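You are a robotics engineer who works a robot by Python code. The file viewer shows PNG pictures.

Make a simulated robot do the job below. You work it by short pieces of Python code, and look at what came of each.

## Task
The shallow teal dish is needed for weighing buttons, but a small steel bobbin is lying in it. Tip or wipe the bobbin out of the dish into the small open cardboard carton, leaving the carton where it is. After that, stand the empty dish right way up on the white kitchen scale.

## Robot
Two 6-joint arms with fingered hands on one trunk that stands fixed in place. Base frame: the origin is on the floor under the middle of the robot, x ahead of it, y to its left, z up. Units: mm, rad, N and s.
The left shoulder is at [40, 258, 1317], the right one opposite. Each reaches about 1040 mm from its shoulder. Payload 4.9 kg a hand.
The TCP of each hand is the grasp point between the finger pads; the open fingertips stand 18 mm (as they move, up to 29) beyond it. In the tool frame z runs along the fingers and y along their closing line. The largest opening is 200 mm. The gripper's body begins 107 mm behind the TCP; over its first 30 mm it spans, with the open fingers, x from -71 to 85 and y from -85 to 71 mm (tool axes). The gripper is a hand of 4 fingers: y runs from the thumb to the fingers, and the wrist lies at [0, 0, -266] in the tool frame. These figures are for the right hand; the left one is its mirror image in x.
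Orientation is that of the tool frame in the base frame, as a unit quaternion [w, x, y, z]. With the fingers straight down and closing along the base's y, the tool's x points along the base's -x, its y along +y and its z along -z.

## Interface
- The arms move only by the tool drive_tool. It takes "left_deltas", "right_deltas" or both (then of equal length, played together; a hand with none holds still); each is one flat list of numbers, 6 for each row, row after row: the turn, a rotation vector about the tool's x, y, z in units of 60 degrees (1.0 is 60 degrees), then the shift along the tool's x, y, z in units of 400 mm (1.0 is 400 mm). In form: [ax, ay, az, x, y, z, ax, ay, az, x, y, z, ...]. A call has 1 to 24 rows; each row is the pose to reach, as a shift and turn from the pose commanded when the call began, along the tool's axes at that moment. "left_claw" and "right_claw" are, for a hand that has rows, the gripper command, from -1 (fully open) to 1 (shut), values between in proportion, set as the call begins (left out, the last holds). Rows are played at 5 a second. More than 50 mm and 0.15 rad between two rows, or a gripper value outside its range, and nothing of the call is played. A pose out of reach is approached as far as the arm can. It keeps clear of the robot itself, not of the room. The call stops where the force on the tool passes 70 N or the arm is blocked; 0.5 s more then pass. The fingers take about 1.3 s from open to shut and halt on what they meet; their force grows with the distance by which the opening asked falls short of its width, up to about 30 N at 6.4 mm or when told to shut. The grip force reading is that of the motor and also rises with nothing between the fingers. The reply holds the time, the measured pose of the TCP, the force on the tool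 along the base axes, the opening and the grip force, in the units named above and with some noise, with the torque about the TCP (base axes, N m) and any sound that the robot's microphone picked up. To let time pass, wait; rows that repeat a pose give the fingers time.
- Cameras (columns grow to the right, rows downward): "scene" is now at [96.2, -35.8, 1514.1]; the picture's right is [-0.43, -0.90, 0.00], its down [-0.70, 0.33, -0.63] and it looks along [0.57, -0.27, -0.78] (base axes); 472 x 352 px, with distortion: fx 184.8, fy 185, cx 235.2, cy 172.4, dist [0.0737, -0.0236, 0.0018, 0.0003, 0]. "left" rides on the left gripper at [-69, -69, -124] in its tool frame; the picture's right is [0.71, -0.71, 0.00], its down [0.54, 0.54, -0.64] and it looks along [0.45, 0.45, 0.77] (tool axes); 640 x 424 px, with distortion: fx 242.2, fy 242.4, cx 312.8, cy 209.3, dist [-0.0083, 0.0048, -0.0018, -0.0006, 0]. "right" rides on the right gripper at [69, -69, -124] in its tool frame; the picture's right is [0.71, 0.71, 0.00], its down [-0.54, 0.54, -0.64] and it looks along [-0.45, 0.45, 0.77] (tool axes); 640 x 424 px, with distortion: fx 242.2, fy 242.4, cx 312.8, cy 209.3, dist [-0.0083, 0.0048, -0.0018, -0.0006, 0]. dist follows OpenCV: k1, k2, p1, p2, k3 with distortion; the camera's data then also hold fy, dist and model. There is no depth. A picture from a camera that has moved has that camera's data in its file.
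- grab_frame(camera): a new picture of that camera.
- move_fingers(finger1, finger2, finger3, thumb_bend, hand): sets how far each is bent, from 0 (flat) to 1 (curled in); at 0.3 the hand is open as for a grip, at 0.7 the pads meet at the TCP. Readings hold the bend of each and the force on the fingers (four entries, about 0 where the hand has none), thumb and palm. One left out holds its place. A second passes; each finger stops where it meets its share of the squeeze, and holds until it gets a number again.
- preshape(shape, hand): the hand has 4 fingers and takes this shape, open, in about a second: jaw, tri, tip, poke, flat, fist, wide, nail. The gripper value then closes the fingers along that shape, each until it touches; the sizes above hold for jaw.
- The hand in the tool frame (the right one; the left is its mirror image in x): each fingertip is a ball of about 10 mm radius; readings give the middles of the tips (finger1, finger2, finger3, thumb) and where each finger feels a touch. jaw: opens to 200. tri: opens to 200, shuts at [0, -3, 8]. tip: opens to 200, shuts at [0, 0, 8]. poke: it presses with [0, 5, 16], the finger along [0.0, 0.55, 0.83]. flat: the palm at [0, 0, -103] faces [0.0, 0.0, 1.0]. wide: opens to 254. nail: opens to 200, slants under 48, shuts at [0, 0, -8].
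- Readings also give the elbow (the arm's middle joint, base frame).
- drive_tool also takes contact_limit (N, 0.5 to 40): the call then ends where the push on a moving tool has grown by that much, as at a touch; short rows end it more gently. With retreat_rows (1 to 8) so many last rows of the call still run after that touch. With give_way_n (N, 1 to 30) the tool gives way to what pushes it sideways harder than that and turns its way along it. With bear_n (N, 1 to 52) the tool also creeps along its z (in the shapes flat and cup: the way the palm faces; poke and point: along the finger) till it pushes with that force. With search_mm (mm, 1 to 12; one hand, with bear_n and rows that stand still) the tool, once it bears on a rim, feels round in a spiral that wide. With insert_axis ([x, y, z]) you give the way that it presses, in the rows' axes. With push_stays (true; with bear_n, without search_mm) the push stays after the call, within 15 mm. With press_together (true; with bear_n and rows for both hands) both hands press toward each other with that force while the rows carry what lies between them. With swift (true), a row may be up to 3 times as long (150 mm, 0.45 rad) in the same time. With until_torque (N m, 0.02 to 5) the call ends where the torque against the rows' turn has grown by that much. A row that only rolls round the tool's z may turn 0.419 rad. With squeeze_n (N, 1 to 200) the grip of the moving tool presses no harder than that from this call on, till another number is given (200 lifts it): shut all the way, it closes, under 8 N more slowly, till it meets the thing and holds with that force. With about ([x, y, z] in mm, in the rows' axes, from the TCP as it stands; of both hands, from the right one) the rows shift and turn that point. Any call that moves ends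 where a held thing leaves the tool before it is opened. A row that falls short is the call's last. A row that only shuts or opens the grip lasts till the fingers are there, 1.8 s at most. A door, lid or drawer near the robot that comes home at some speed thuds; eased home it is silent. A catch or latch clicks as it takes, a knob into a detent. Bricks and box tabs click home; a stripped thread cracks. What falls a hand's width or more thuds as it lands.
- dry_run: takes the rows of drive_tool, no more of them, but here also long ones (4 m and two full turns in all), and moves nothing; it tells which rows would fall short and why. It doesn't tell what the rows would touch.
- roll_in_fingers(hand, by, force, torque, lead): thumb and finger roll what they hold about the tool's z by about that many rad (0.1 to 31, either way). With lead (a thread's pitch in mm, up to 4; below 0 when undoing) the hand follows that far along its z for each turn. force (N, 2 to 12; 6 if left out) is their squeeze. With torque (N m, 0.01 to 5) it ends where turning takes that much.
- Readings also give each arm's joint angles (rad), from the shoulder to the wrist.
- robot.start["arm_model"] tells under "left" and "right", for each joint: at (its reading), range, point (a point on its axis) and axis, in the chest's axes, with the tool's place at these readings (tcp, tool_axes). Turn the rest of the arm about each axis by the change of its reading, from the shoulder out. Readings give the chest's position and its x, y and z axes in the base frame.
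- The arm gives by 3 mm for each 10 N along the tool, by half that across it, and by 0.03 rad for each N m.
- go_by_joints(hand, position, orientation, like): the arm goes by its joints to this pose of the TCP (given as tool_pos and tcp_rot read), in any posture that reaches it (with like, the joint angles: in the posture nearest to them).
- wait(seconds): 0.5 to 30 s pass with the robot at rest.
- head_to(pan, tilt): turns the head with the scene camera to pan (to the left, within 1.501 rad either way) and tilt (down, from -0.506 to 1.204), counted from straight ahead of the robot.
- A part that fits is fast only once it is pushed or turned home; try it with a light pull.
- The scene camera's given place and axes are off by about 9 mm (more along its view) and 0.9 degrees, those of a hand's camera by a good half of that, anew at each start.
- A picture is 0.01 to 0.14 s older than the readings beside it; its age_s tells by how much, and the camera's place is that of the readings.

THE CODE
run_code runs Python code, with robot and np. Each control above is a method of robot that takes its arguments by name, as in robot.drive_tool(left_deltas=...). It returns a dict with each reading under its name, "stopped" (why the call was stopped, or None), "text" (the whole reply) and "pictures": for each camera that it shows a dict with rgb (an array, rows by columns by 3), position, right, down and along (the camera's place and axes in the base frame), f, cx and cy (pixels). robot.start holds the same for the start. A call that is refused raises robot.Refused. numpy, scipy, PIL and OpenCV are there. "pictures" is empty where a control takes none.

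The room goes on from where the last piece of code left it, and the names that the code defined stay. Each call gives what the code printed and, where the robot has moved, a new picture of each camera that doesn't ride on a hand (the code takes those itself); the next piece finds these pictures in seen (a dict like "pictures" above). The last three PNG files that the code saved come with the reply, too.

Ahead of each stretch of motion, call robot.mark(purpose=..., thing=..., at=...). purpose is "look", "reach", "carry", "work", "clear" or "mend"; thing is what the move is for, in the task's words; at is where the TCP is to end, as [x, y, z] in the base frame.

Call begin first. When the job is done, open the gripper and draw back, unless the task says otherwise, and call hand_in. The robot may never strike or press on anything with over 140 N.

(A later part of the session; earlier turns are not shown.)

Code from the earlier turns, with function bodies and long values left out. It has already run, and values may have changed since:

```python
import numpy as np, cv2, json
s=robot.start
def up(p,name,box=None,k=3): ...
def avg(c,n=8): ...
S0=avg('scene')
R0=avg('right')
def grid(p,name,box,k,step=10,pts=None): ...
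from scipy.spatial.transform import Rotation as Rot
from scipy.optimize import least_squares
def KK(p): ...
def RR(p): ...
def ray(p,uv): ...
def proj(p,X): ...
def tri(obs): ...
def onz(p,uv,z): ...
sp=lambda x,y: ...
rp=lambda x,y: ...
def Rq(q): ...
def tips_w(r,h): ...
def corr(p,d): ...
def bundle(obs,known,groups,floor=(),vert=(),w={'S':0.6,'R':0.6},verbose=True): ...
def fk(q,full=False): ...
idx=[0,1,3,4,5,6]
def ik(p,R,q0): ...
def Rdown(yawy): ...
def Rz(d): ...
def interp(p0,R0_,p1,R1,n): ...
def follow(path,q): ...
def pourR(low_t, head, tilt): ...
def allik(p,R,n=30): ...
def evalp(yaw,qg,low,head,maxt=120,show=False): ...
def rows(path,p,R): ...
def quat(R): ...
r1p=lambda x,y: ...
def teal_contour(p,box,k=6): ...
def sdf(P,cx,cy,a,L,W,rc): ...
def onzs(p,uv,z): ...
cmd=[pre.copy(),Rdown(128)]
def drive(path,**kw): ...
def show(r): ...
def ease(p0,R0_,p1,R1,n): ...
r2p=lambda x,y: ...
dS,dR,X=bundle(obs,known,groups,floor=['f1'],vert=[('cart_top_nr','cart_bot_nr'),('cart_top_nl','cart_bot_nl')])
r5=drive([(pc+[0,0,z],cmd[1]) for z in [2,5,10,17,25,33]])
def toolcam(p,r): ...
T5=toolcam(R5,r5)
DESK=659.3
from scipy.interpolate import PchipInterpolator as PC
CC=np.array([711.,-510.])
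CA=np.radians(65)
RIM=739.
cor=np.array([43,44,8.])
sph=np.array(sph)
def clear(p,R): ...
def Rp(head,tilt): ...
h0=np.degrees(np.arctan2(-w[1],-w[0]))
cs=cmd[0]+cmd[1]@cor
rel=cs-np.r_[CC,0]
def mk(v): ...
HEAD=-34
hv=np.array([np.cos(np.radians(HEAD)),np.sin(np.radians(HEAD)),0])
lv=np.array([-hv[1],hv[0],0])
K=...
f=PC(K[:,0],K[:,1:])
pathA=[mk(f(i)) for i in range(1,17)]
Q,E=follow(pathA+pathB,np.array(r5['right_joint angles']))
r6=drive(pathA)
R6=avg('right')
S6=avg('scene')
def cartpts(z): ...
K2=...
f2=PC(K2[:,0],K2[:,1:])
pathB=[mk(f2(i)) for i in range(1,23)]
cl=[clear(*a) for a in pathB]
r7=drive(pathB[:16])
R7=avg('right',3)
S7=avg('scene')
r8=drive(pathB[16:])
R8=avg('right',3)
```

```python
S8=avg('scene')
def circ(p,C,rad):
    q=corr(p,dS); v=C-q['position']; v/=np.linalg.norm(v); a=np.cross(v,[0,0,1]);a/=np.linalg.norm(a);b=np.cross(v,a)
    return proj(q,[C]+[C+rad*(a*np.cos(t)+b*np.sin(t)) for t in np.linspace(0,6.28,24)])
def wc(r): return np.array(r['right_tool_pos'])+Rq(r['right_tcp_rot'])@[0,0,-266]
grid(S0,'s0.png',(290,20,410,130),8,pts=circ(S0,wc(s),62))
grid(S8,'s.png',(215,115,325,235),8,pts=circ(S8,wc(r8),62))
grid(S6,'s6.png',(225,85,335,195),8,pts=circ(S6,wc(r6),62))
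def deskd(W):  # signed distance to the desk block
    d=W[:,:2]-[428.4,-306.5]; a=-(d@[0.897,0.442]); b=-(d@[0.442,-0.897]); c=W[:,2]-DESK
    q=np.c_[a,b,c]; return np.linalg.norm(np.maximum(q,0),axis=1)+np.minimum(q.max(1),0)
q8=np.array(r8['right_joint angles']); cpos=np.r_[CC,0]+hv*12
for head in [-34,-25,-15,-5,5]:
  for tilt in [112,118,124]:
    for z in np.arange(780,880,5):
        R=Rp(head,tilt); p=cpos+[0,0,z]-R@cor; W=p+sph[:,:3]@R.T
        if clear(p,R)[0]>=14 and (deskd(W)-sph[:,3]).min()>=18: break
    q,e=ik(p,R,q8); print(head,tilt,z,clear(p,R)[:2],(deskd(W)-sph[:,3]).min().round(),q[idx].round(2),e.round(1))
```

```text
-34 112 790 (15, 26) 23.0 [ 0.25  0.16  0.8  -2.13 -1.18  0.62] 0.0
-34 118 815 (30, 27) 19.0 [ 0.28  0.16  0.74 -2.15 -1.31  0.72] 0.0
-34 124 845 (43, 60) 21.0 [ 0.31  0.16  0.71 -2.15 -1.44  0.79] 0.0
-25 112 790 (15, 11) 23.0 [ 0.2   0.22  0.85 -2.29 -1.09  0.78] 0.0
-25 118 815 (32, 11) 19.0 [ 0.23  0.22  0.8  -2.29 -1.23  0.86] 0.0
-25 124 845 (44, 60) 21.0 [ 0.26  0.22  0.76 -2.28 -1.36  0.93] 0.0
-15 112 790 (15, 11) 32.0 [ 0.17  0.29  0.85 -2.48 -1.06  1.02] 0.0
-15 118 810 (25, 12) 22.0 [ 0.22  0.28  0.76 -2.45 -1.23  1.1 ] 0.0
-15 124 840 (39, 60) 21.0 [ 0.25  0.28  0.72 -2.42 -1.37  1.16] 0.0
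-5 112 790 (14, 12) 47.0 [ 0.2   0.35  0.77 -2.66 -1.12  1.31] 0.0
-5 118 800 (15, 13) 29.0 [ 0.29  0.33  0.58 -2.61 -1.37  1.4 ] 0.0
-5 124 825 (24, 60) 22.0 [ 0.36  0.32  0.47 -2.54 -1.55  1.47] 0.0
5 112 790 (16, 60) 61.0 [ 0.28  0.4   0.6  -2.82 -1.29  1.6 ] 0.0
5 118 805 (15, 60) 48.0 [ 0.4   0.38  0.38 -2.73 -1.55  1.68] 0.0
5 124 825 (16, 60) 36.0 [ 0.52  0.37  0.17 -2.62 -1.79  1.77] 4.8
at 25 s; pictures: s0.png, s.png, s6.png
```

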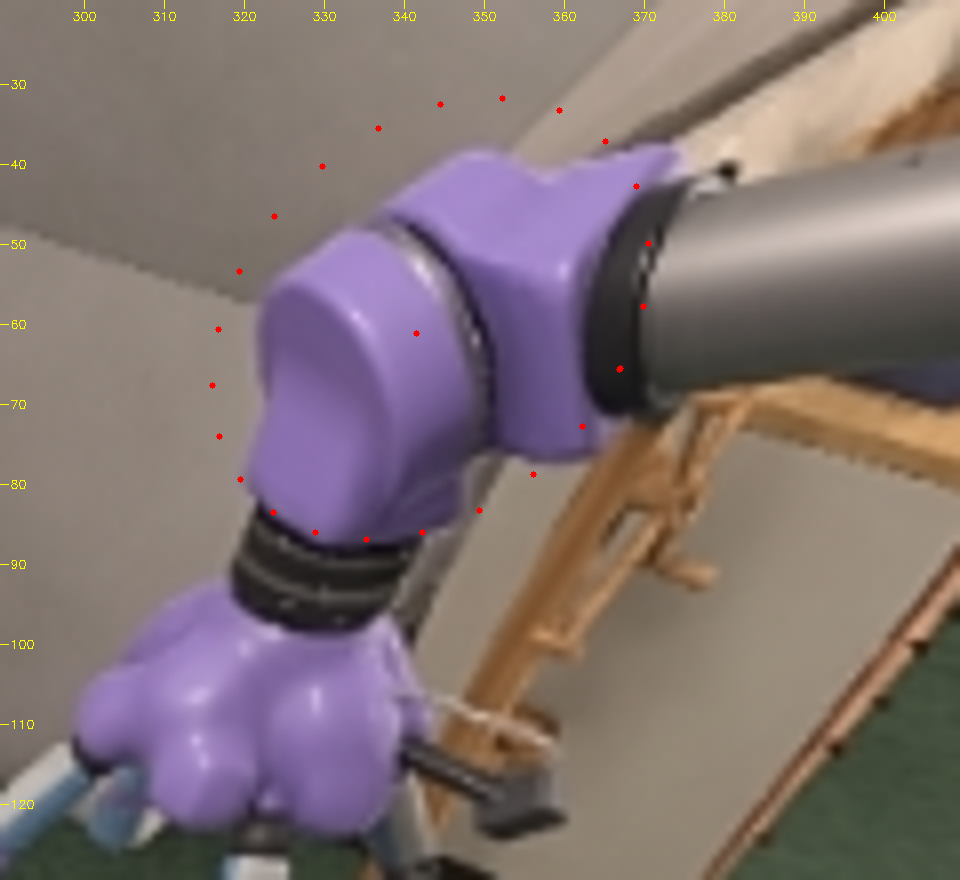

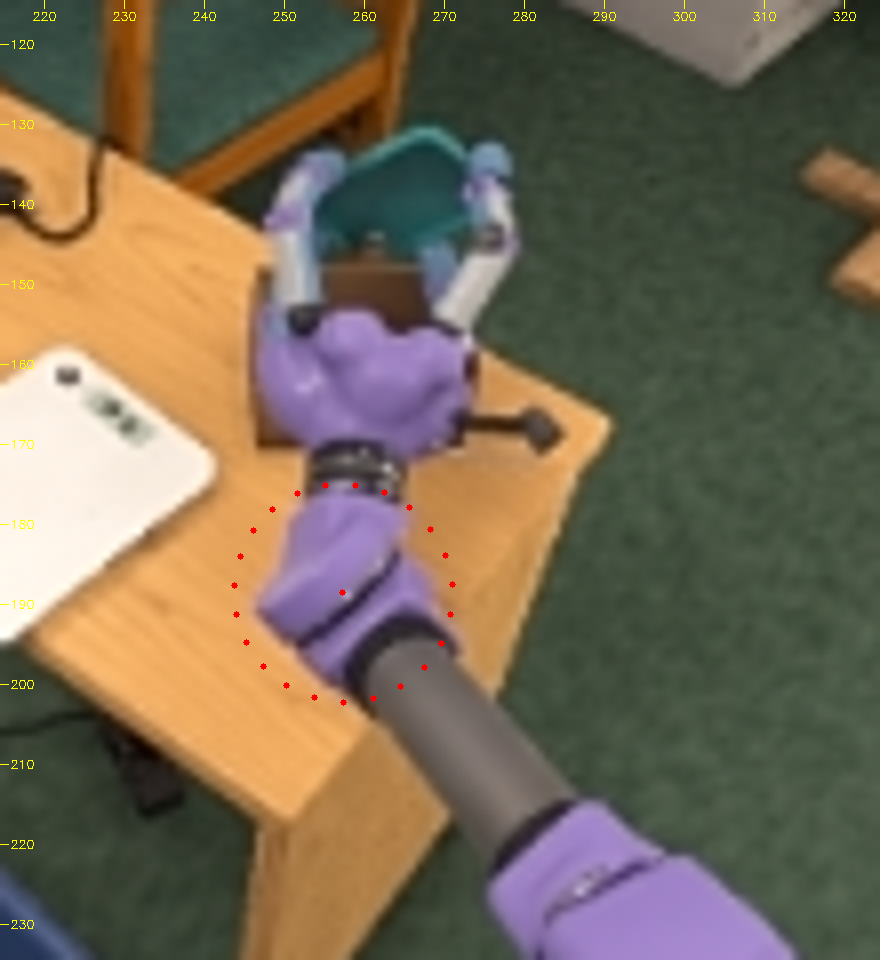

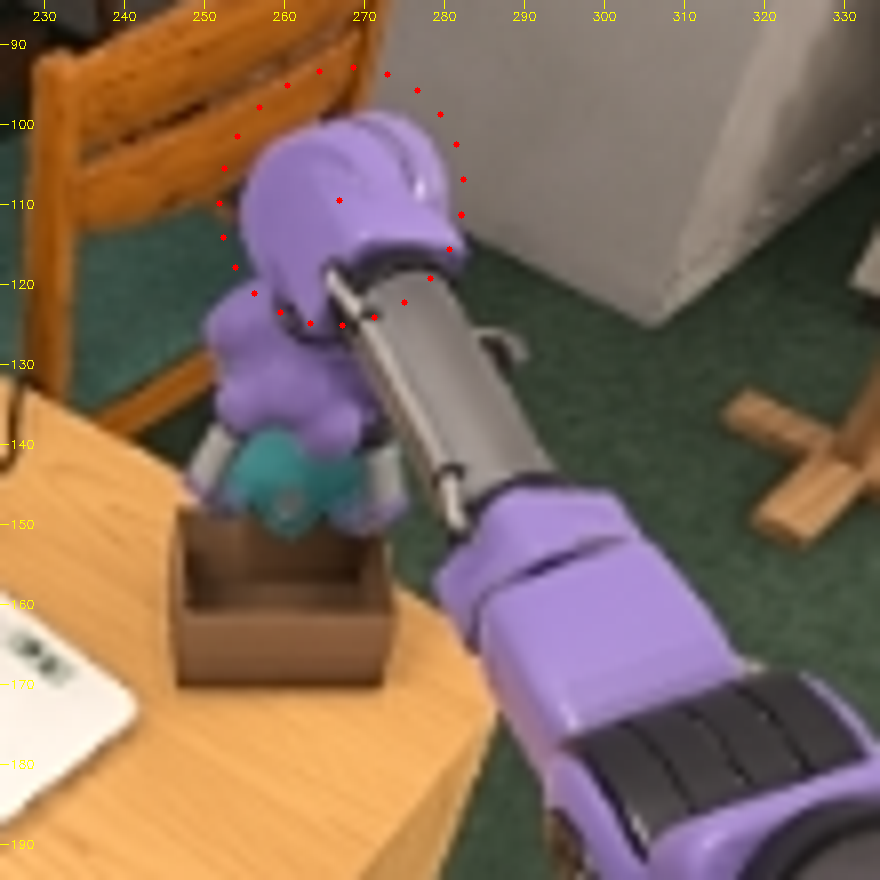

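```python
sph[62,3]=52 if sph[62,2]==-266 else sph[62,3]
print(sph[60:64])
K3=np.array([[0,12,0,780,HEAD,102],[4,12,0,788,-27,110],[7,12,0,801,-22,116],[10,12,0,815,-19,121]])
f3=PC(K3[:,0],K3[:,1:]); pathC=[mk(f3(i)) for i in range(1,11)]
Q,E=follow(pathC,q8)
cl=[(clear(p,R)[0],round((deskd(p+sph[:,:3]@R.T)-sph[:,3]).min())) for p,R in pathC]; print(cl,E.max(),Q[-1])
assert min(min(c) for c in cl)>=14
robot.mark(purpose='work',thing='tip the bobbin out of the dish into the carton',at=pathC[-1][0].tolist())
r9=drive(pathC); show(r9)
R9=avg('right',3); up(R9,'r.png',None,2); S9=avg('scene'); grid(S9,'s.png',(215,115,325,235),8)
```

```text
[[   0.    0. -135.   72.]
 [   0.    0. -190.   45.]
 [   0.    0. -266.   52.]
 [  75.  -75. -132.   25.]]
[(15, 63), (15, 55), (15, 48), (15, 41), (16, 35), (18, 30), (20, 26), (23, 23), (24, 20), (26, 18)] 0.00039079638441921787 [ 0.271  0.248  0.     0.675 -2.379 -1.349  1.077]
stopped: None
time: 27.5
right_tool_pos: [684.8, -501.9, 866.4]
right_tcp_rot: [0.739, -0.114, 0.479, -0.461]
right_wrist_force: [0.0, 0.6, -0.4]
right_torque: [0.0, -0.01, -0.04]
right_opening: 112.8
right_finger_force: 8.0
right_shape: jaw
right_bend: [0.52, 0.52, 0.54, 0.43]
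right_finger forces: [3.7, 7.2, 5.3, 0.0, 6.9, 0.0]
right_fingertips: [[55.2, 1.0, 7.6], [0.3, 54.5, 8.2], [-50.0, 0.6, 7.4], [-0.1, -80.6, 8.6]]
right_touch: [[46.8, 1.7, 8.3], [0.1, 47.9, 8.0], [-42.6, 1.5, 7.6], [-0.4, -72.4, 8.2]]
right_joint angles: [0.269, 0.248, 0.0, 0.682, -2.388, -1.344, 1.073]
right_elbow: [167.5, -349.9, 975.5]
right joints allow a turn about the tool's z of: [1.92, -4.014]
heard: thud
at 27 s; pictures: scene, r.png, s.png
```

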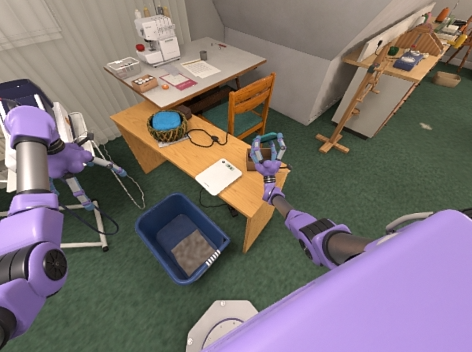

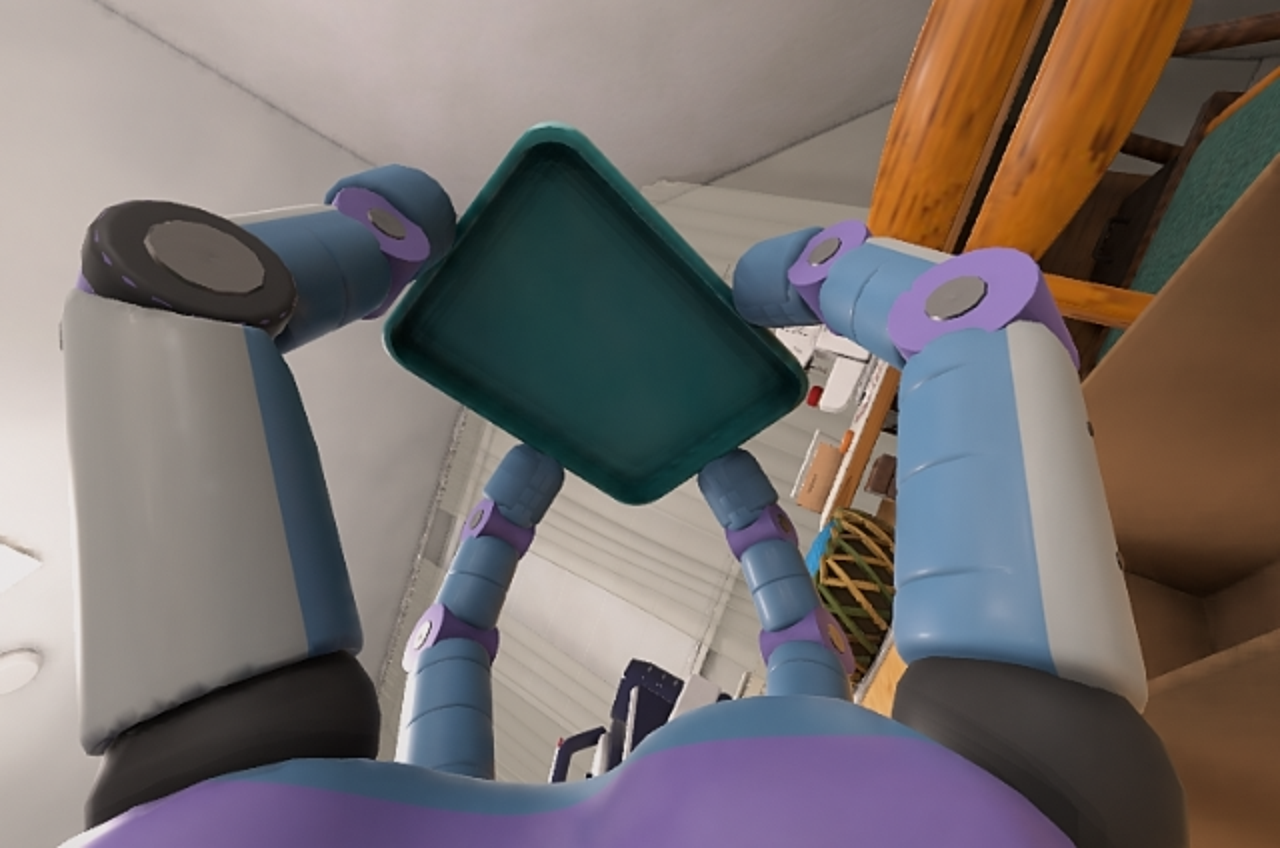

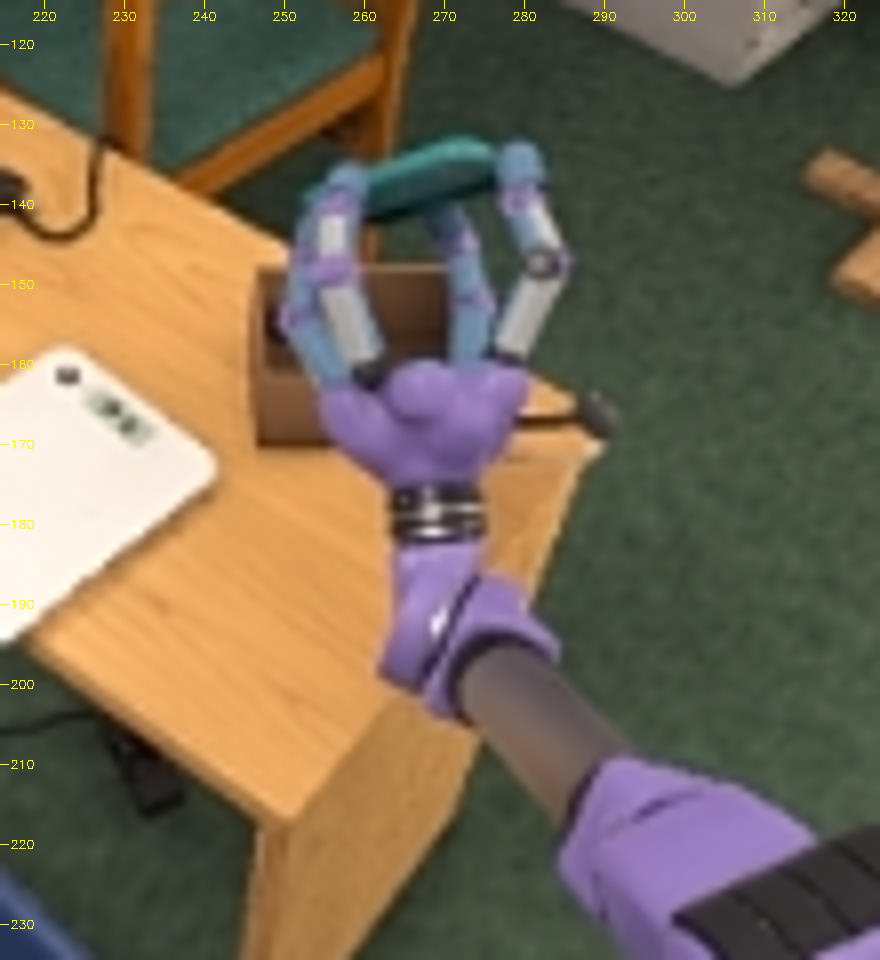

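```python
def white_contour(p,box,k=6,th=200):
    im=cv2.resize(p['rgb'][box[1]:box[3],box[0]:box[2]],None,fx=k,fy=k,interpolation=cv2.INTER_CUBIC)
    m=(im.min(2)>th).astype(np.uint8)
    cs,_=cv2.findContours(m,cv2.RETR_EXTERNAL,cv2.CHAIN_APPROX_NONE); c=max(cs,key=cv2.contourArea)[:,0]
    return (c+.5)/k-.5+np.array(box[:2])
SZ=680.
for nm,p,d,box,th in [('R0',R0,dR,(352,175,458,242),165),('S0',S0,dS,(190,153,245,200),170)]:
    c=white_contour(p,box,th=th)[::10]; Pp=onzs(corr(p,d),c,SZ)
    o=least_squares(lambda x:sdf(Pp,*x),[740,-240,np.radians(115),200,160,15],loss='soft_l1'); print(nm,o.x,np.degrees(o.x[2]),np.std(o.fun))
    if nm=='R0': sf=o.x
u=np.array([np.cos(sf[2]),np.sin(sf[2])]); v=np.array([-u[1],u[0]])
for nm,uv in [('button',rp(824,960)),('disp',rp(832,867)),('disp inner',rp(862,867)),('logo',rp(1252,838))]:
    w=onz(corr(R0,dR),uv,SZ); print(nm,w,(w[:2]-sf[:2])@u,(w[:2]-sf[:2])@v)
print('desk edge along u',(np.array([428.4,-306.5])-sf[:2])@[-0.442,0.897])
```

```text
R0 [ 715.064 -260.062    1.916  215.625  168.308   20.151] 109.79926882394422 0.44445653334425006
S0 [ 714.712 -254.03     1.907  216.837  167.475   20.195] 109.268769345262 0.4447853152157135
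button [ 796.898 -320.385  680.   ] -84.47639257620217 -56.56325829061573
disp [ 744.442 -339.262  680.   ] -84.46836722585947 -0.8144159908964792
disp inner [ 741.19  -327.001  680.   ] -71.8312638945896 -1.9079240575565914
logo [ 684.747 -176.541  680.   ] 88.85351036638518 0.23362143805911587
desk edge along u 85.05083945005015
at 27 s; pictures: none, as the robot has not moved
```

```python
mask=np.zeros((848,1280),np.uint8)
cv2.fillPoly(mask,[np.array([(60,290),(80,240),(110,200),(230,210),(320,195),(370,160),(420,170),(455,210),(520,130),(570,125),(735,285),(745,245),(810,225),(860,218),(960,250),(1030,250),(1080,340),(1150,690),(1185,760),(1190,848),(60,848)])],1)
for poly in [[(290,350),(385,310),(385,350),(520,440),(480,500),(405,640),(395,720),(360,650)],[(560,470),(630,505),(700,480),(770,640),(765,695),(620,780),(495,780),(495,620)],[(770,330),(830,330),(900,370),(895,660),(855,700),(850,630),(780,490),(745,445),(805,390)]]:
    cv2.fillPoly(mask,[np.array(poly)],0)
cu=np.array([np.cos(CA),np.sin(CA)]);cv_=np.array([-cu[1],cu[0]])
FL=np.array([np.r_[CC+a*cu+b*cv_,DESK+13] for a in np.linspace(-62,62,13) for b in np.linspace(-42,42,9)])
def wallvis(o):
    t=(RIM-FL[:,2])/(o[2]-FL[:,2]); W=FL+(o-FL)*t[:,None]; return sdf(W,*CC,CA,144,104,.1)<0
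def vis(p,R):
    q=dict(T5); q['position']=p+R@T5['position']
    for k in ['right','down','along']: q[k]=R@T5[k]
    uv=proj(q,FL); ok=(uv[:,0]>0)&(uv[:,0]<639)&(uv[:,1]>0)&(uv[:,1]<423)&((FL-q['position'])@q['along']>0)
    U=np.clip((uv*2).astype(int),0,[1279,847]); return ok&(mask[U[:,1],U[:,0]]==0)&wallvis(q['position'])
vS=wallvis(corr(S0,dS)['position']); print('scene',vS.mean())
Rf=Rdown(111.); dcen=np.r_[sf[:2]+5*u,0]; pf=dcen-Rf@[2.5,-12.5,0]; pf[2]=SZ+19.7
w=Rf@np.array([1,1,0]); hf=np.degrees(np.arctan2(-w[1],-w[0])); print(pf,hf)
pn=cmd[0]
K4=np.array([[0,*pn,-19,121],[5,700,-502,856,-27,100],[11,722,-490,846,-33,66],[16,726,-452,836,-31,38],[21,722,-370,812,-27,16],[26,713,-278,772,hf,3],[31,pf[0],pf[1],pf[2]+20,hf,0]])
f4=PC(K4[:,0],K4[:,1:]); pathD=[(f4(i)[:3],Rp(*f4(i)[3:])) for i in range(1,32)]
Q,E=follow(pathD,np.array(r9['right_joint angles'])); pp=cmd
for i,((p,R),q,e) in enumerate(zip(pathD,Q,E)):
    v_=vis(p,R)
    print(i,p.round(),round(np.linalg.norm(p-pp[0])),round(Rot.from_matrix(R@pp[1].T).magnitude(),3),q[idx].round(2),e.round(1),clear(p,R)[0],round((deskd(p+sph[:,:3]@R.T)-sph[:,3]).min()),v_.mean().round(2),(v_|vS).mean().round(2)); pp=(p,R)
```

```text
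scene 0.4444444444444444
[ 711.225 -242.792  699.7  ] -24.0
0 [ 687. -505.  862.] 3 0.072 [ 0.21  0.24  0.8  -2.36 -1.2   0.95] 0.0 29 30 0.14 0.44
1 [ 690. -504.  861.] 3 0.075 [ 0.16  0.24  0.92 -2.32 -1.06  0.81] 0.0 30 45 0.15 0.44
2 [ 693. -504.  859.] 4 0.079 [ 0.12  0.24  1.02 -2.25 -0.93  0.66] 0.0 32 61 0.16 0.44
3 [ 697. -503.  858.] 4 0.082 [ 0.09  0.23  1.11 -2.16 -0.81  0.49] 0.0 33 79 0.18 0.44
4 [ 700. -502.  856.] 4 0.085 [ 0.07  0.23  1.2  -2.01 -0.7   0.28] 0.0 34 99 0.24 0.44
5 [ 704. -501.  854.] 4 0.091 [ 0.05  0.23  1.27 -1.8  -0.62  0.03] 0.0 37 112 0.24 0.44
6 [ 708. -500.  853.] 5 0.099 [ 0.05  0.22  1.34 -1.5  -0.57 -0.29] 0.0 40 120 0.3 0.51
7 [ 713. -498.  851.] 5 0.104 [ 0.06  0.22  1.4  -1.16 -0.58 -0.62] 0.0 44 122 0.27 0.51
8 [ 717. -496.  850.] 5 0.105 [ 0.08  0.22  1.45 -0.84 -0.64 -0.89] 0.0 48 120 0.31 0.57
9 [ 720. -493.  848.] 5 0.104 [ 0.1   0.22  1.48 -0.58 -0.74 -1.08] 0.0 49 119 0.3 0.56
10 [ 722. -490.  846.] 4 0.101 [ 0.13  0.23  1.5  -0.36 -0.85 -1.21] 0.0 51 118 0.38 0.61
11 [ 723. -486.  844.] 5 0.1 [ 0.16  0.24  1.52 -0.18 -0.97 -1.3 ] 0.0 51 118 0.41 0.62
12 [ 724. -479.  843.] 7 0.102 [ 0.2   0.25  1.52 -0.02 -1.09 -1.35] 0.0 47 119 0.44 0.64
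13 [ 725. -471.  841.] 8 0.101 [ 0.25  0.25  1.51  0.11 -1.22 -1.39] 0.0 44 120 0.5 0.65
14 [ 726. -462.  839.] 9 0.097 [ 0.29  0.25  1.49  0.23 -1.34 -1.4 ] 0.0 42 121 0.58 0.72
15 [ 726. -452.  836.] 10 0.091 [ 0.34  0.25  1.46  0.33 -1.45 -1.41] 0.0 42 122 0.64 0.73
16 [ 726. -440.  833.] 13 0.087 [ 0.39  0.23  1.42  0.41 -1.55 -1.4 ] 0.0 43 122 0.65 0.75
17 [ 725. -424.  828.] 16 0.085 [ 0.43  0.22  1.37  0.47 -1.64 -1.4 ] 0.0 48 122 0.61 0.75
18 [ 724. -406.  823.] 18 0.081 [ 0.48  0.19  1.33  0.52 -1.72 -1.39] 0.0 50 121 0.47 0.68
19 [ 723. -388.  818.] 19 0.074 [ 0.52  0.17  1.27  0.57 -1.79 -1.38] 0.0 50 119 0.38 0.64
20 [ 722. -370.  812.] 19 0.064 [ 0.55  0.15  1.22  0.59 -1.84 -1.36] 0.0 52 117 0.27 0.58
21 [ 720. -351.  805.] 20 0.059 [ 0.58  0.12  1.17  0.61 -1.88 -1.35] 0.0 49 114 0.14 0.51
22 [ 718. -330.  798.] 22 0.057 [ 0.61  0.09  1.11  0.63 -1.91 -1.34] 0.0 45 109 0.0 0.44
23 [ 716. -309.  790.] 22 0.051 [ 0.64  0.06  1.05  0.63 -1.93 -1.33] 0.0 44 104 0.0 0.44
24 [ 714. -291.  781.] 20 0.04 [ 0.67  0.04  0.99  0.63 -1.93 -1.33] 0.0 51 98 0.0 0.44
25 [ 713. -278.  772.] 16 0.026 [ 0.69  0.02  0.94  0.62 -1.92 -1.33] 0.0 59 90 0.0 0.44
26 [ 712. -268.  763.] 14 0.016 [ 0.7   0.01  0.89  0.6  -1.9  -1.33] 0.0 66 81 0.0 0.44
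27 [ 712. -259.  753.] 14 0.014 [ 0.72 -0.    0.84  0.58 -1.87 -1.34] 0.0 75 72 0.0 0.44
28 [ 712. -251.  742.] 13 0.011 [ 0.73 -0.01  0.79  0.56 -1.83 -1.35] 0.0 82 61 0.0 0.44
29 [ 711. -246.  731.] 12 0.008 [ 0.75 -0.02  0.74  0.54 -1.78 -1.37] 0.0 87 51 0.0 0.44
30 [ 711. -243.  720.] 12 0.003 [ 0.76 -0.02  0.68  0.52 -1.73 -1.39] 0.0 89 39 0.0 0.44
at 27 s; pictures: none, as the robot has not moved
```

```python
robot.mark(purpose='carry',thing='empty teal dish, to the kitchen scale',at=pf.tolist())
r10=drive(pathD[:16]); show(r10)
R10=avg('right',4); up(R10,'r.png',None,2); S10=avg('scene'); grid(S10,'s.png',(215,115,325,235),8)
```

```text
stopped: None
time: 31.1
right_tool_pos: [726.2, -450.0, 837.5]
right_tcp_rot: [0.26, -0.117, 0.937, -0.203]
right_wrist_force: [0.8, 0.1, -1.3]
right_torque: [0.01, 0.05, 0.02]
right_opening: 113.0
right_finger_force: 7.9
right_shape: jaw
right_bend: [0.52, 0.52, 0.54, 0.43]
right_finger forces: [3.9, 7.7, 4.2, 0.1, 7.9, 0.0]
right_fingertips: [[54.9, 1.3, 7.5], [-0.2, 54.1, 8.1], [-50.0, 0.6, 7.4], [-0.1, -80.6, 8.6]]
right_touch: [[48.0, 2.6, 8.4], [0.0, 47.7, 7.6], [-41.8, 1.3, 8.5], [0.0, -72.9, 8.7]]
right_joint angles: [0.339, 0.239, 0.0, 1.461, 0.312, -1.44, -1.41]
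right_elbow: [189.3, -343.5, 984.5]
right joints allow a turn about the tool's z of: [4.363, -1.571]
at 31 s; pictures: scene, r.png, s.png
```

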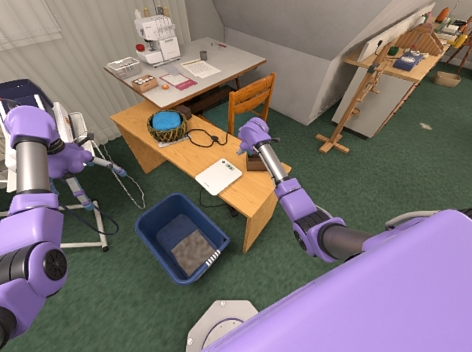

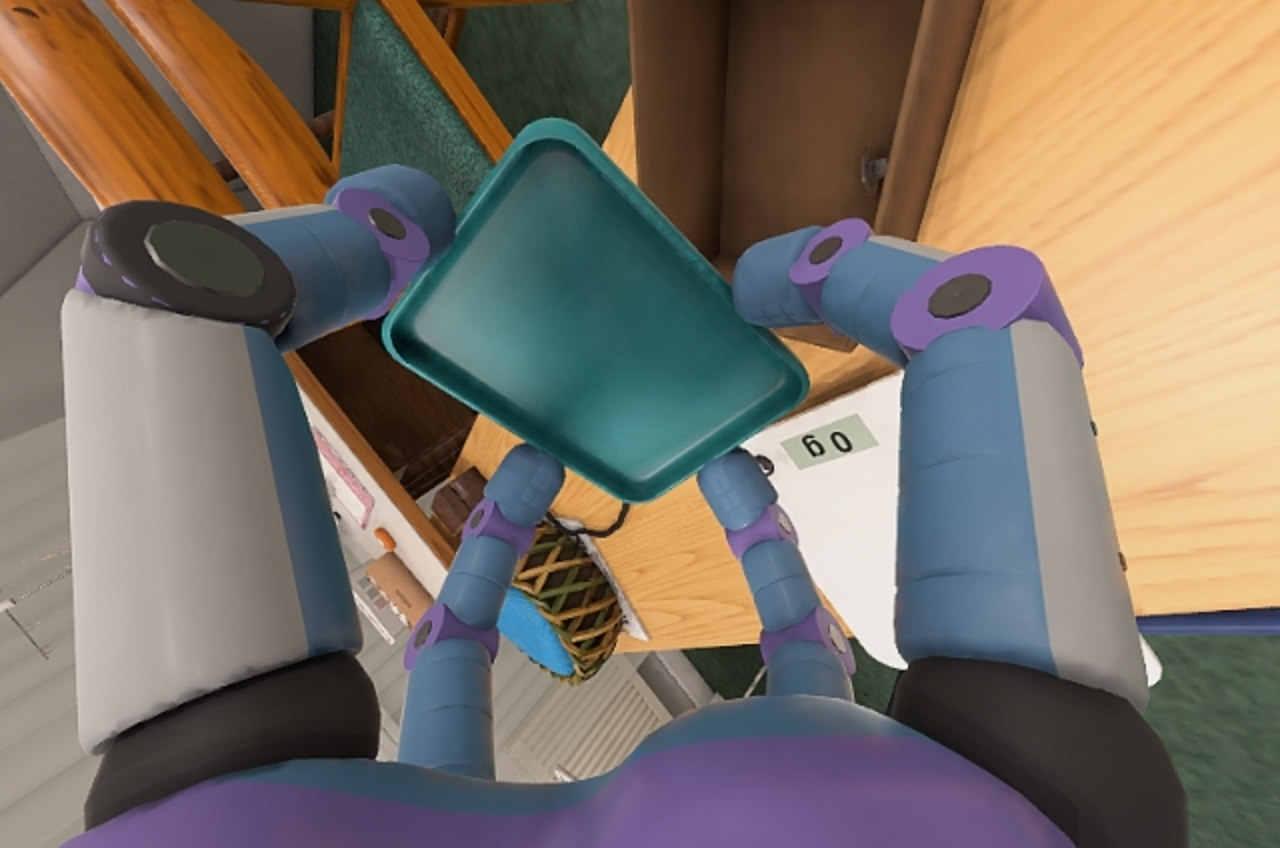

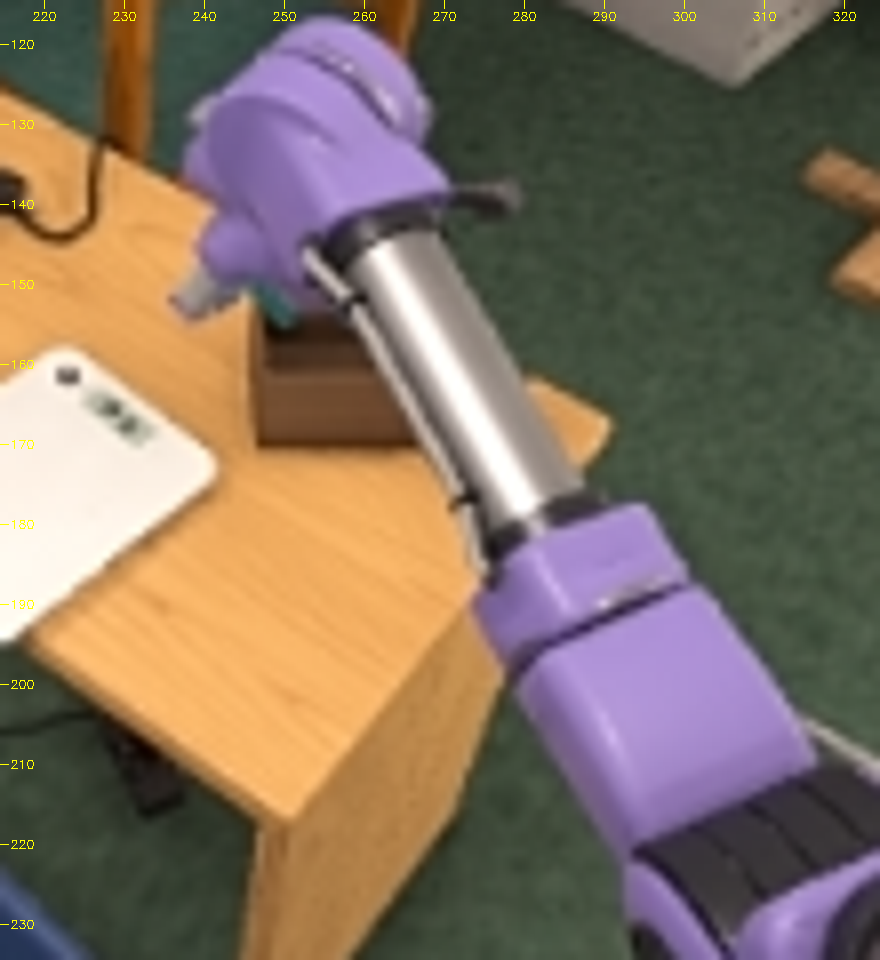

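```python
up(R10,'b.png',(400,50,480,120),10)
r11=drive(pathD[16:]); show(r11)
R11=avg('right',4); 
dc=np.array(r11['right_tool_pos'])+Rq(r11['right_tcp_rot'])@[2.5,-12.5,0]
pts=[np.r_[sf[:2]+a*108*u+b*84*v,SZ] for a in(-1,0,1) for b in(-1,0,1)]
grid(R11,'r.png',(0,0,640,424),2,step=40,pts=proj(corr(R11,dR),pts)); print(dc)
```

```text
stopped: None
time: 34.6
right_tool_pos: [712.0, -241.7, 720.7]
right_tcp_rot: [0.001, -0.185, 0.983, -0.005]
right_wrist_force: [0.3, 0.1, -0.2]
right_torque: [-0.04, -0.05, 0.01]
right_opening: 112.3
right_finger_force: 8.0
right_shape: jaw
right_bend: [0.52, 0.52, 0.54, 0.43]
right_finger forces: [3.9, 6.8, 4.8, 0.1, 7.7, 0.0]
right_fingertips: [[54.9, 1.3, 7.5], [-0.2, 54.1, 8.1], [-50.0, 1.3, 8.3], [-0.1, -80.6, 8.6]]
right_touch: [[48.4, 0.9, 7.9], [0.0, 46.8, 7.9], [-42.2, 1.3, 8.0], [0.3, -73.0, 8.4]]
right_joint angles: [0.763, -0.026, 0.0, 0.677, 0.503, -1.731, -1.389]
right_elbow: [321.5, -249.9, 1069.4]
right joints allow a turn about the tool's z of: [4.363, -1.571]
[ 714.215 -254.253  720.827]
at 35 s; pictures: scene, b.png, r.png
```

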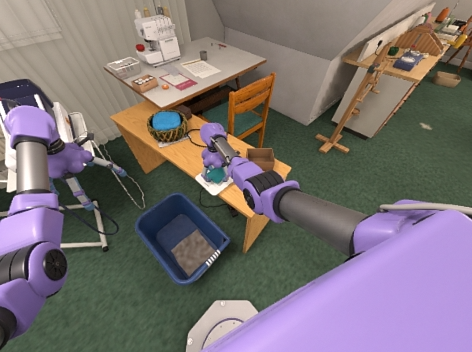

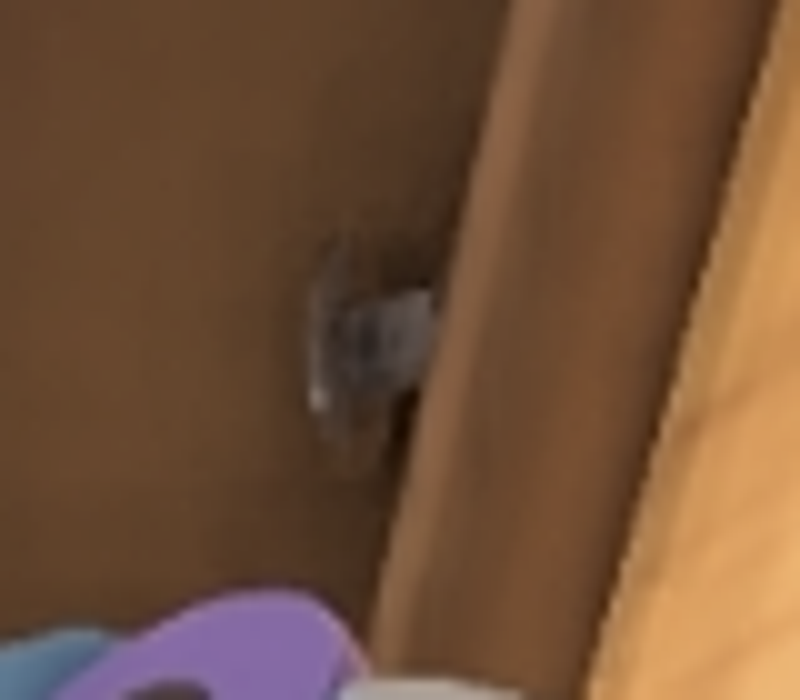

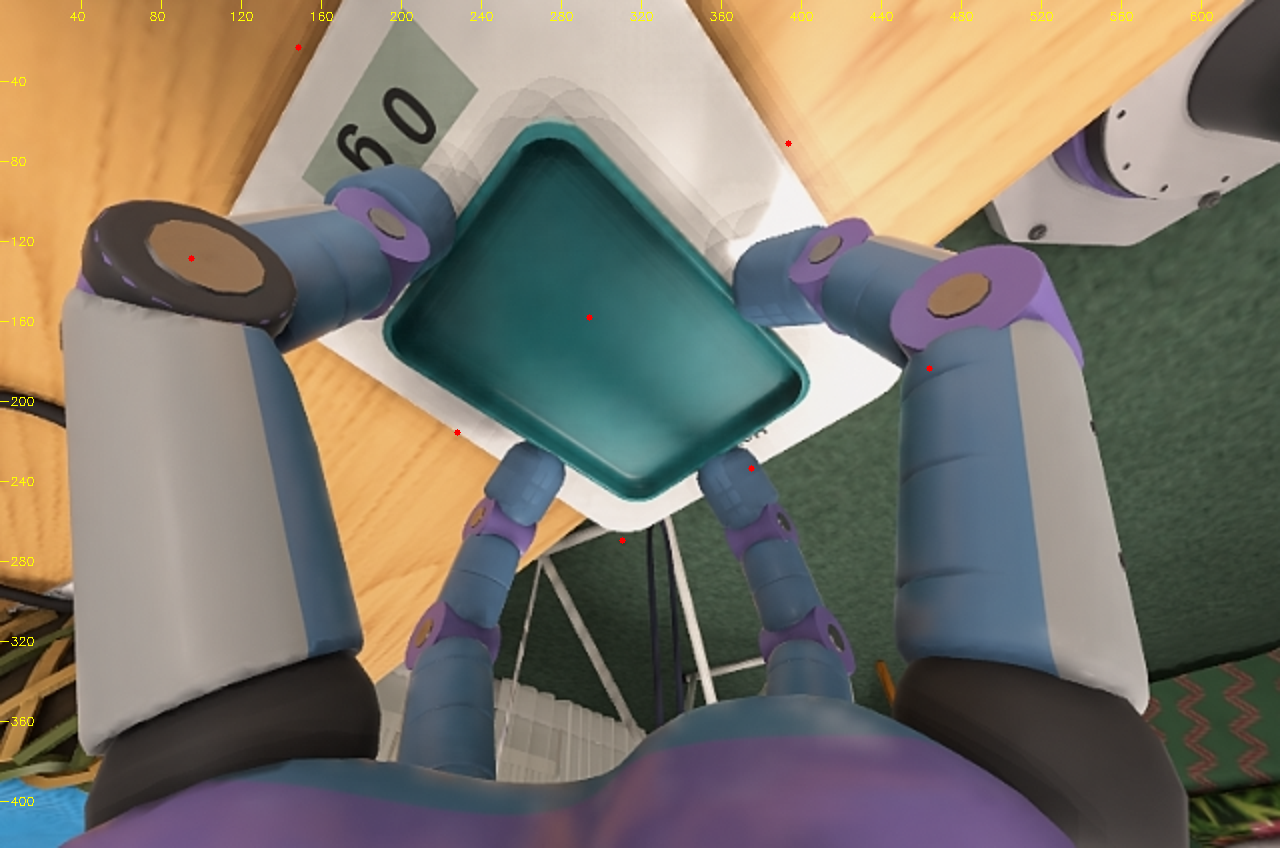

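```python
pc=cmd[0].copy()
zs=[715,710.5,707,704.5,703,701.5,700,698.5,697,695.5,694,692.5,691]
r12=drive([(np.array([pc[0]-1.0,pc[1]-0.5,z]),cmd[1]) for z in zs],contact_limit=2.5); show(r12)
R12=avg('right',4); up(R12,'r.png',None,2)
```

```text
stopped: stopped in row 11 (right hand): the force on the tool changed by as much as was asked; the commanded pose now lies on the row's line, as far along as the tool got
time: 37.3
right_tool_pos: [710.7, -241.7, 698.4]
right_tcp_rot: [0.001, -0.185, 0.983, -0.004]
right_wrist_force: [0.0, -0.4, 0.6]
right_torque: [0.08, 0.0, 0.0]
right_opening: 112.3
right_finger_force: 7.5
right_shape: jaw
right_bend: [0.52, 0.52, 0.54, 0.43]
right_finger forces: [4.2, 7.8, 4.6, 0.0, 8.0, 0.0]
right_fingertips: [[54.9, 1.3, 7.5], [-0.2, 54.1, 8.1], [-48.9, 0.8, 8.3], [-0.1, -80.6, 8.6]]
right_touch: [[48.3, 1.2, 6.9], [-0.4, 47.2, 8.3], [-41.8, 1.4, 7.9], [-0.2, -73.0, 8.2]]
right_joint angles: [0.792, -0.024, 0.0, 0.569, 0.463, -1.627, -1.433]
right_elbow: [329.2, -248.5, 1082.2]
right joints allow a turn about the tool's z of: [4.363, -1.571]
stopped in row 11 (right hand): the force on the tool changed by as much as was asked; the commanded pose now lies on the row's line, as far along as the tool got
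at 37 s; pictures: scene, r.png
```

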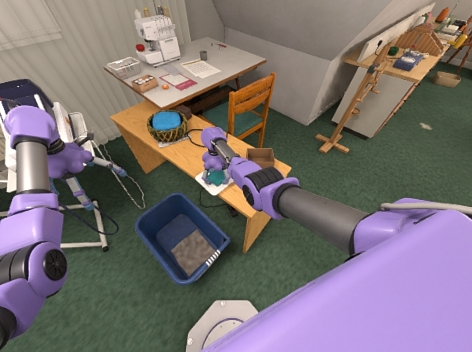

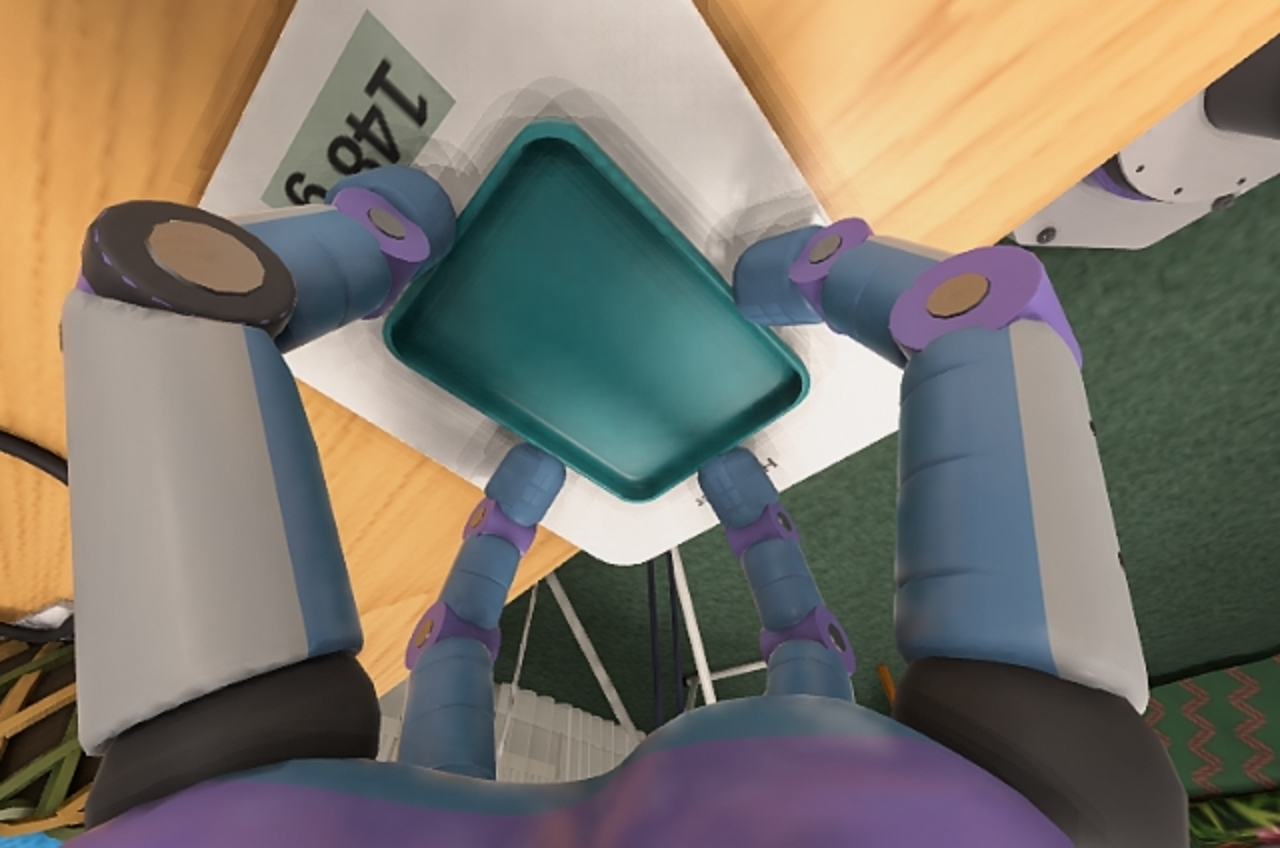

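```python
pe=np.array([645.,-335.,850.])
robot.mark(purpose='clear',thing='teal dish on the kitchen scale',at=pe.tolist())
r13=drive([(cmd[0]+[0,0,0.5],cmd[1])],right_claw=-0.75); show(r13)
if max(r13['right_finger forces'])<1.0 and min(np.hypot(*np.array(r13['right_fingertips'])[:,:2].T))>88:
    pc=cmd[0].copy()
    K5=np.array([[0,*pc],[3,pc[0]-1,pc[1]-1,pc[2]+38],[6,pc[0]-22,pc[1]-28,pc[2]+100],[10,*pe]])
    f5=PC(K5[:,0],K5[:,1:]); pathE=[(f5(i),cmd[1]) for i in range(1,11)]
    r14=drive(pathE,right_claw=-1); show(r14)
R14=avg('right',4); up(R14,'r.png',None,2); S14=avg('scene'); grid(S14,'s.png',(185,115,305,230),9)
```

```text
stopped: None
time: 38.9
right_tool_pos: [710.4, -242.8, 698.3]
right_tcp_rot: [0.001, -0.185, 0.983, -0.005]
right_wrist_force: [0.1, -0.2, -0.2]
right_torque: [0.01, -0.04, -0.01]
right_opening: 177.4
right_finger_force: 0.0
right_shape: jaw
right_bend: [0.35, 0.35, 0.35, 0.34]
right_finger forces: [0.1, 0.0, 0.0, 0.1, 0.1, 0.1]
right_fingertips: [[96.5, -0.2, 9.1], [0.3, 98.6, 8.3], [-97.1, -0.2, 7.9], [0.3, -96.4, 8.2]]
right_joint angles: [0.784, -0.026, 0.0, 0.586, 0.463, -1.635, -1.428]
right_elbow: [321.2, -245.8, 1072.2]
right joints allow a turn about the tool's z of: [4.363, -1.571]
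stopped: None
time: 41.4
right_tool_pos: [645.5, -333.5, 846.7]
right_tcp_rot: [0.002, -0.185, 0.983, -0.005]
right_wrist_force: [1.4, 0.1, 1.1]
right_torque: [0.04, 0.01, 0.01]
right_opening: 199.7
right_finger_force: 0.1
right_shape: jaw
right_bend: [0.3, 0.3, 0.3, 0.3]
right_finger forces: [0.0, 0.0, 0.1, 0.0, 0.1, 0.0]
right_fingertips: [[109.6, 0.0, 8.1], [0.3, 110.4, 7.9], [-110.3, 0.6, 7.9], [0.3, -109.7, 7.6]]
right_joint angles: [0.543, 0.15, 0.0, 1.351, 1.054, -2.423, -1.052]
right_elbow: [256.1, -313.9, 1019.6]
right joints allow a turn about the tool's z of: [4.014, -1.92]
at 41 s; pictures: scene, r.png, s.png
```

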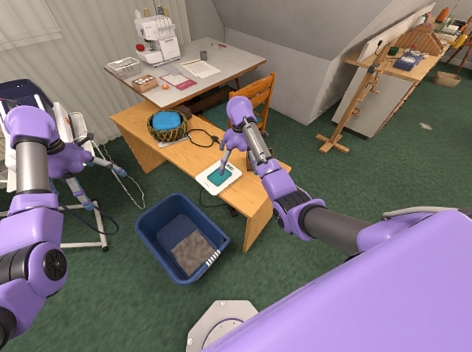

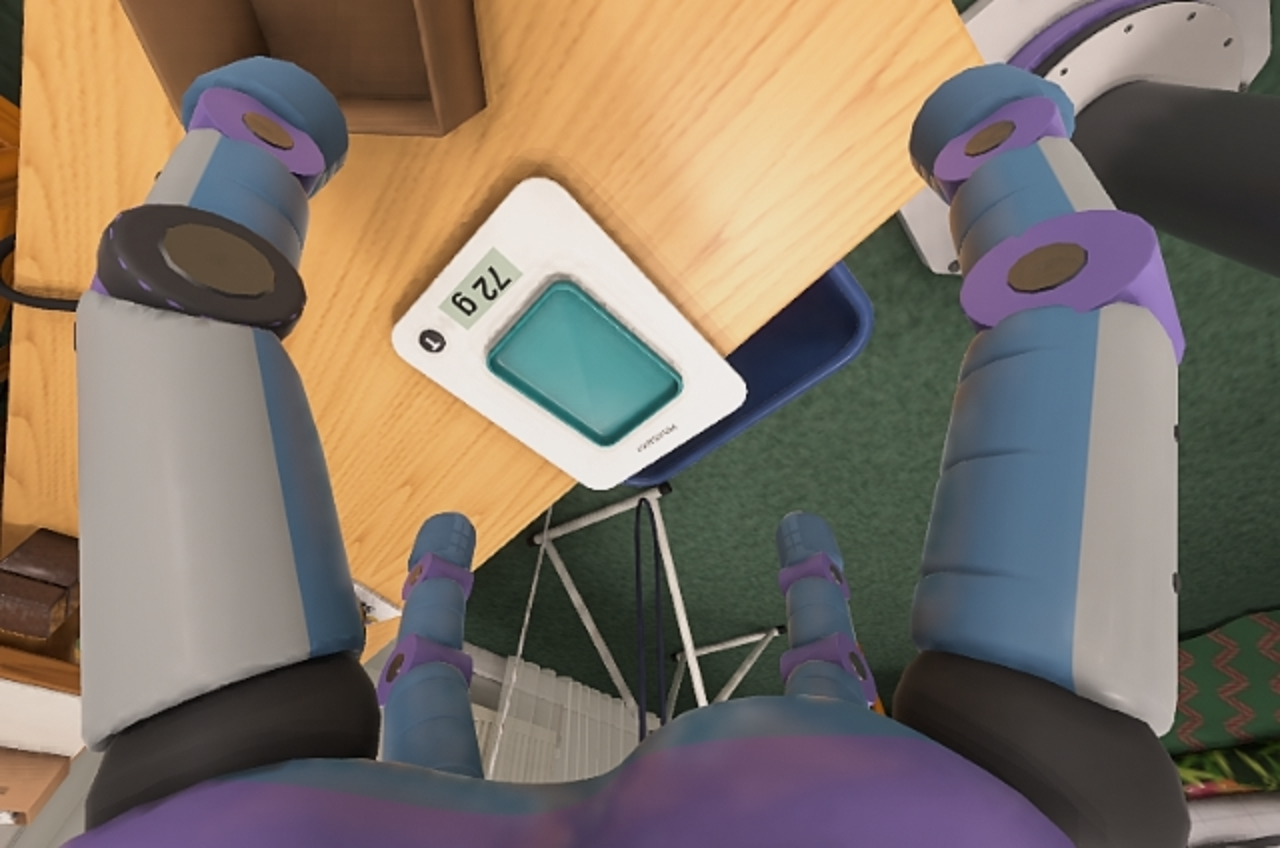

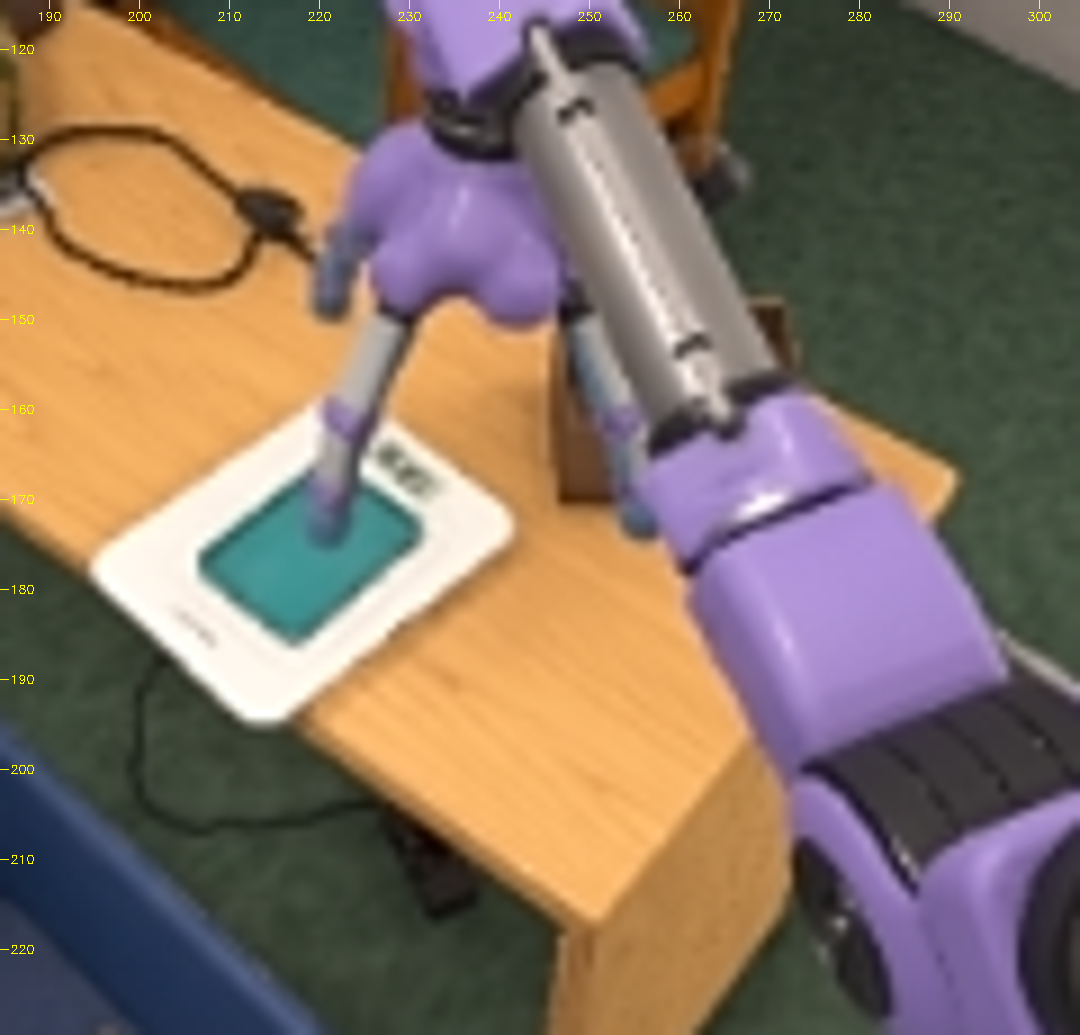

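```python
b=onz(corr(R10,dR),(438,85),DESK+12); print('bobbin',b,'in carton axes',(b[:2]-CC)@cu,(b[:2]-CC)@cv_,'in the present view at',proj(corr(R14,dR),b))
print('carton top corner now',onz(corr(R14,dR),(221,68),RIM),'before',X['cart_top_nl'])
print('carton foot now',onz(corr(R14,dR),(243,53),DESK))
```

```text
bobbin [ 688.578 -482.466  671.3  ] in carton axes 15.478489618192363 31.957718007500862 in the present view at [[203.373 -21.995]]
carton top corner now [ 691.671 -420.12   739.   ] before [ 694.515 -420.353  736.019]
carton foot now [ 691.108 -420.437  659.3  ]
at 41 s; pictures: none, as the robot has not moved
```

Request:
hand_in()

```text
Handed in.
```

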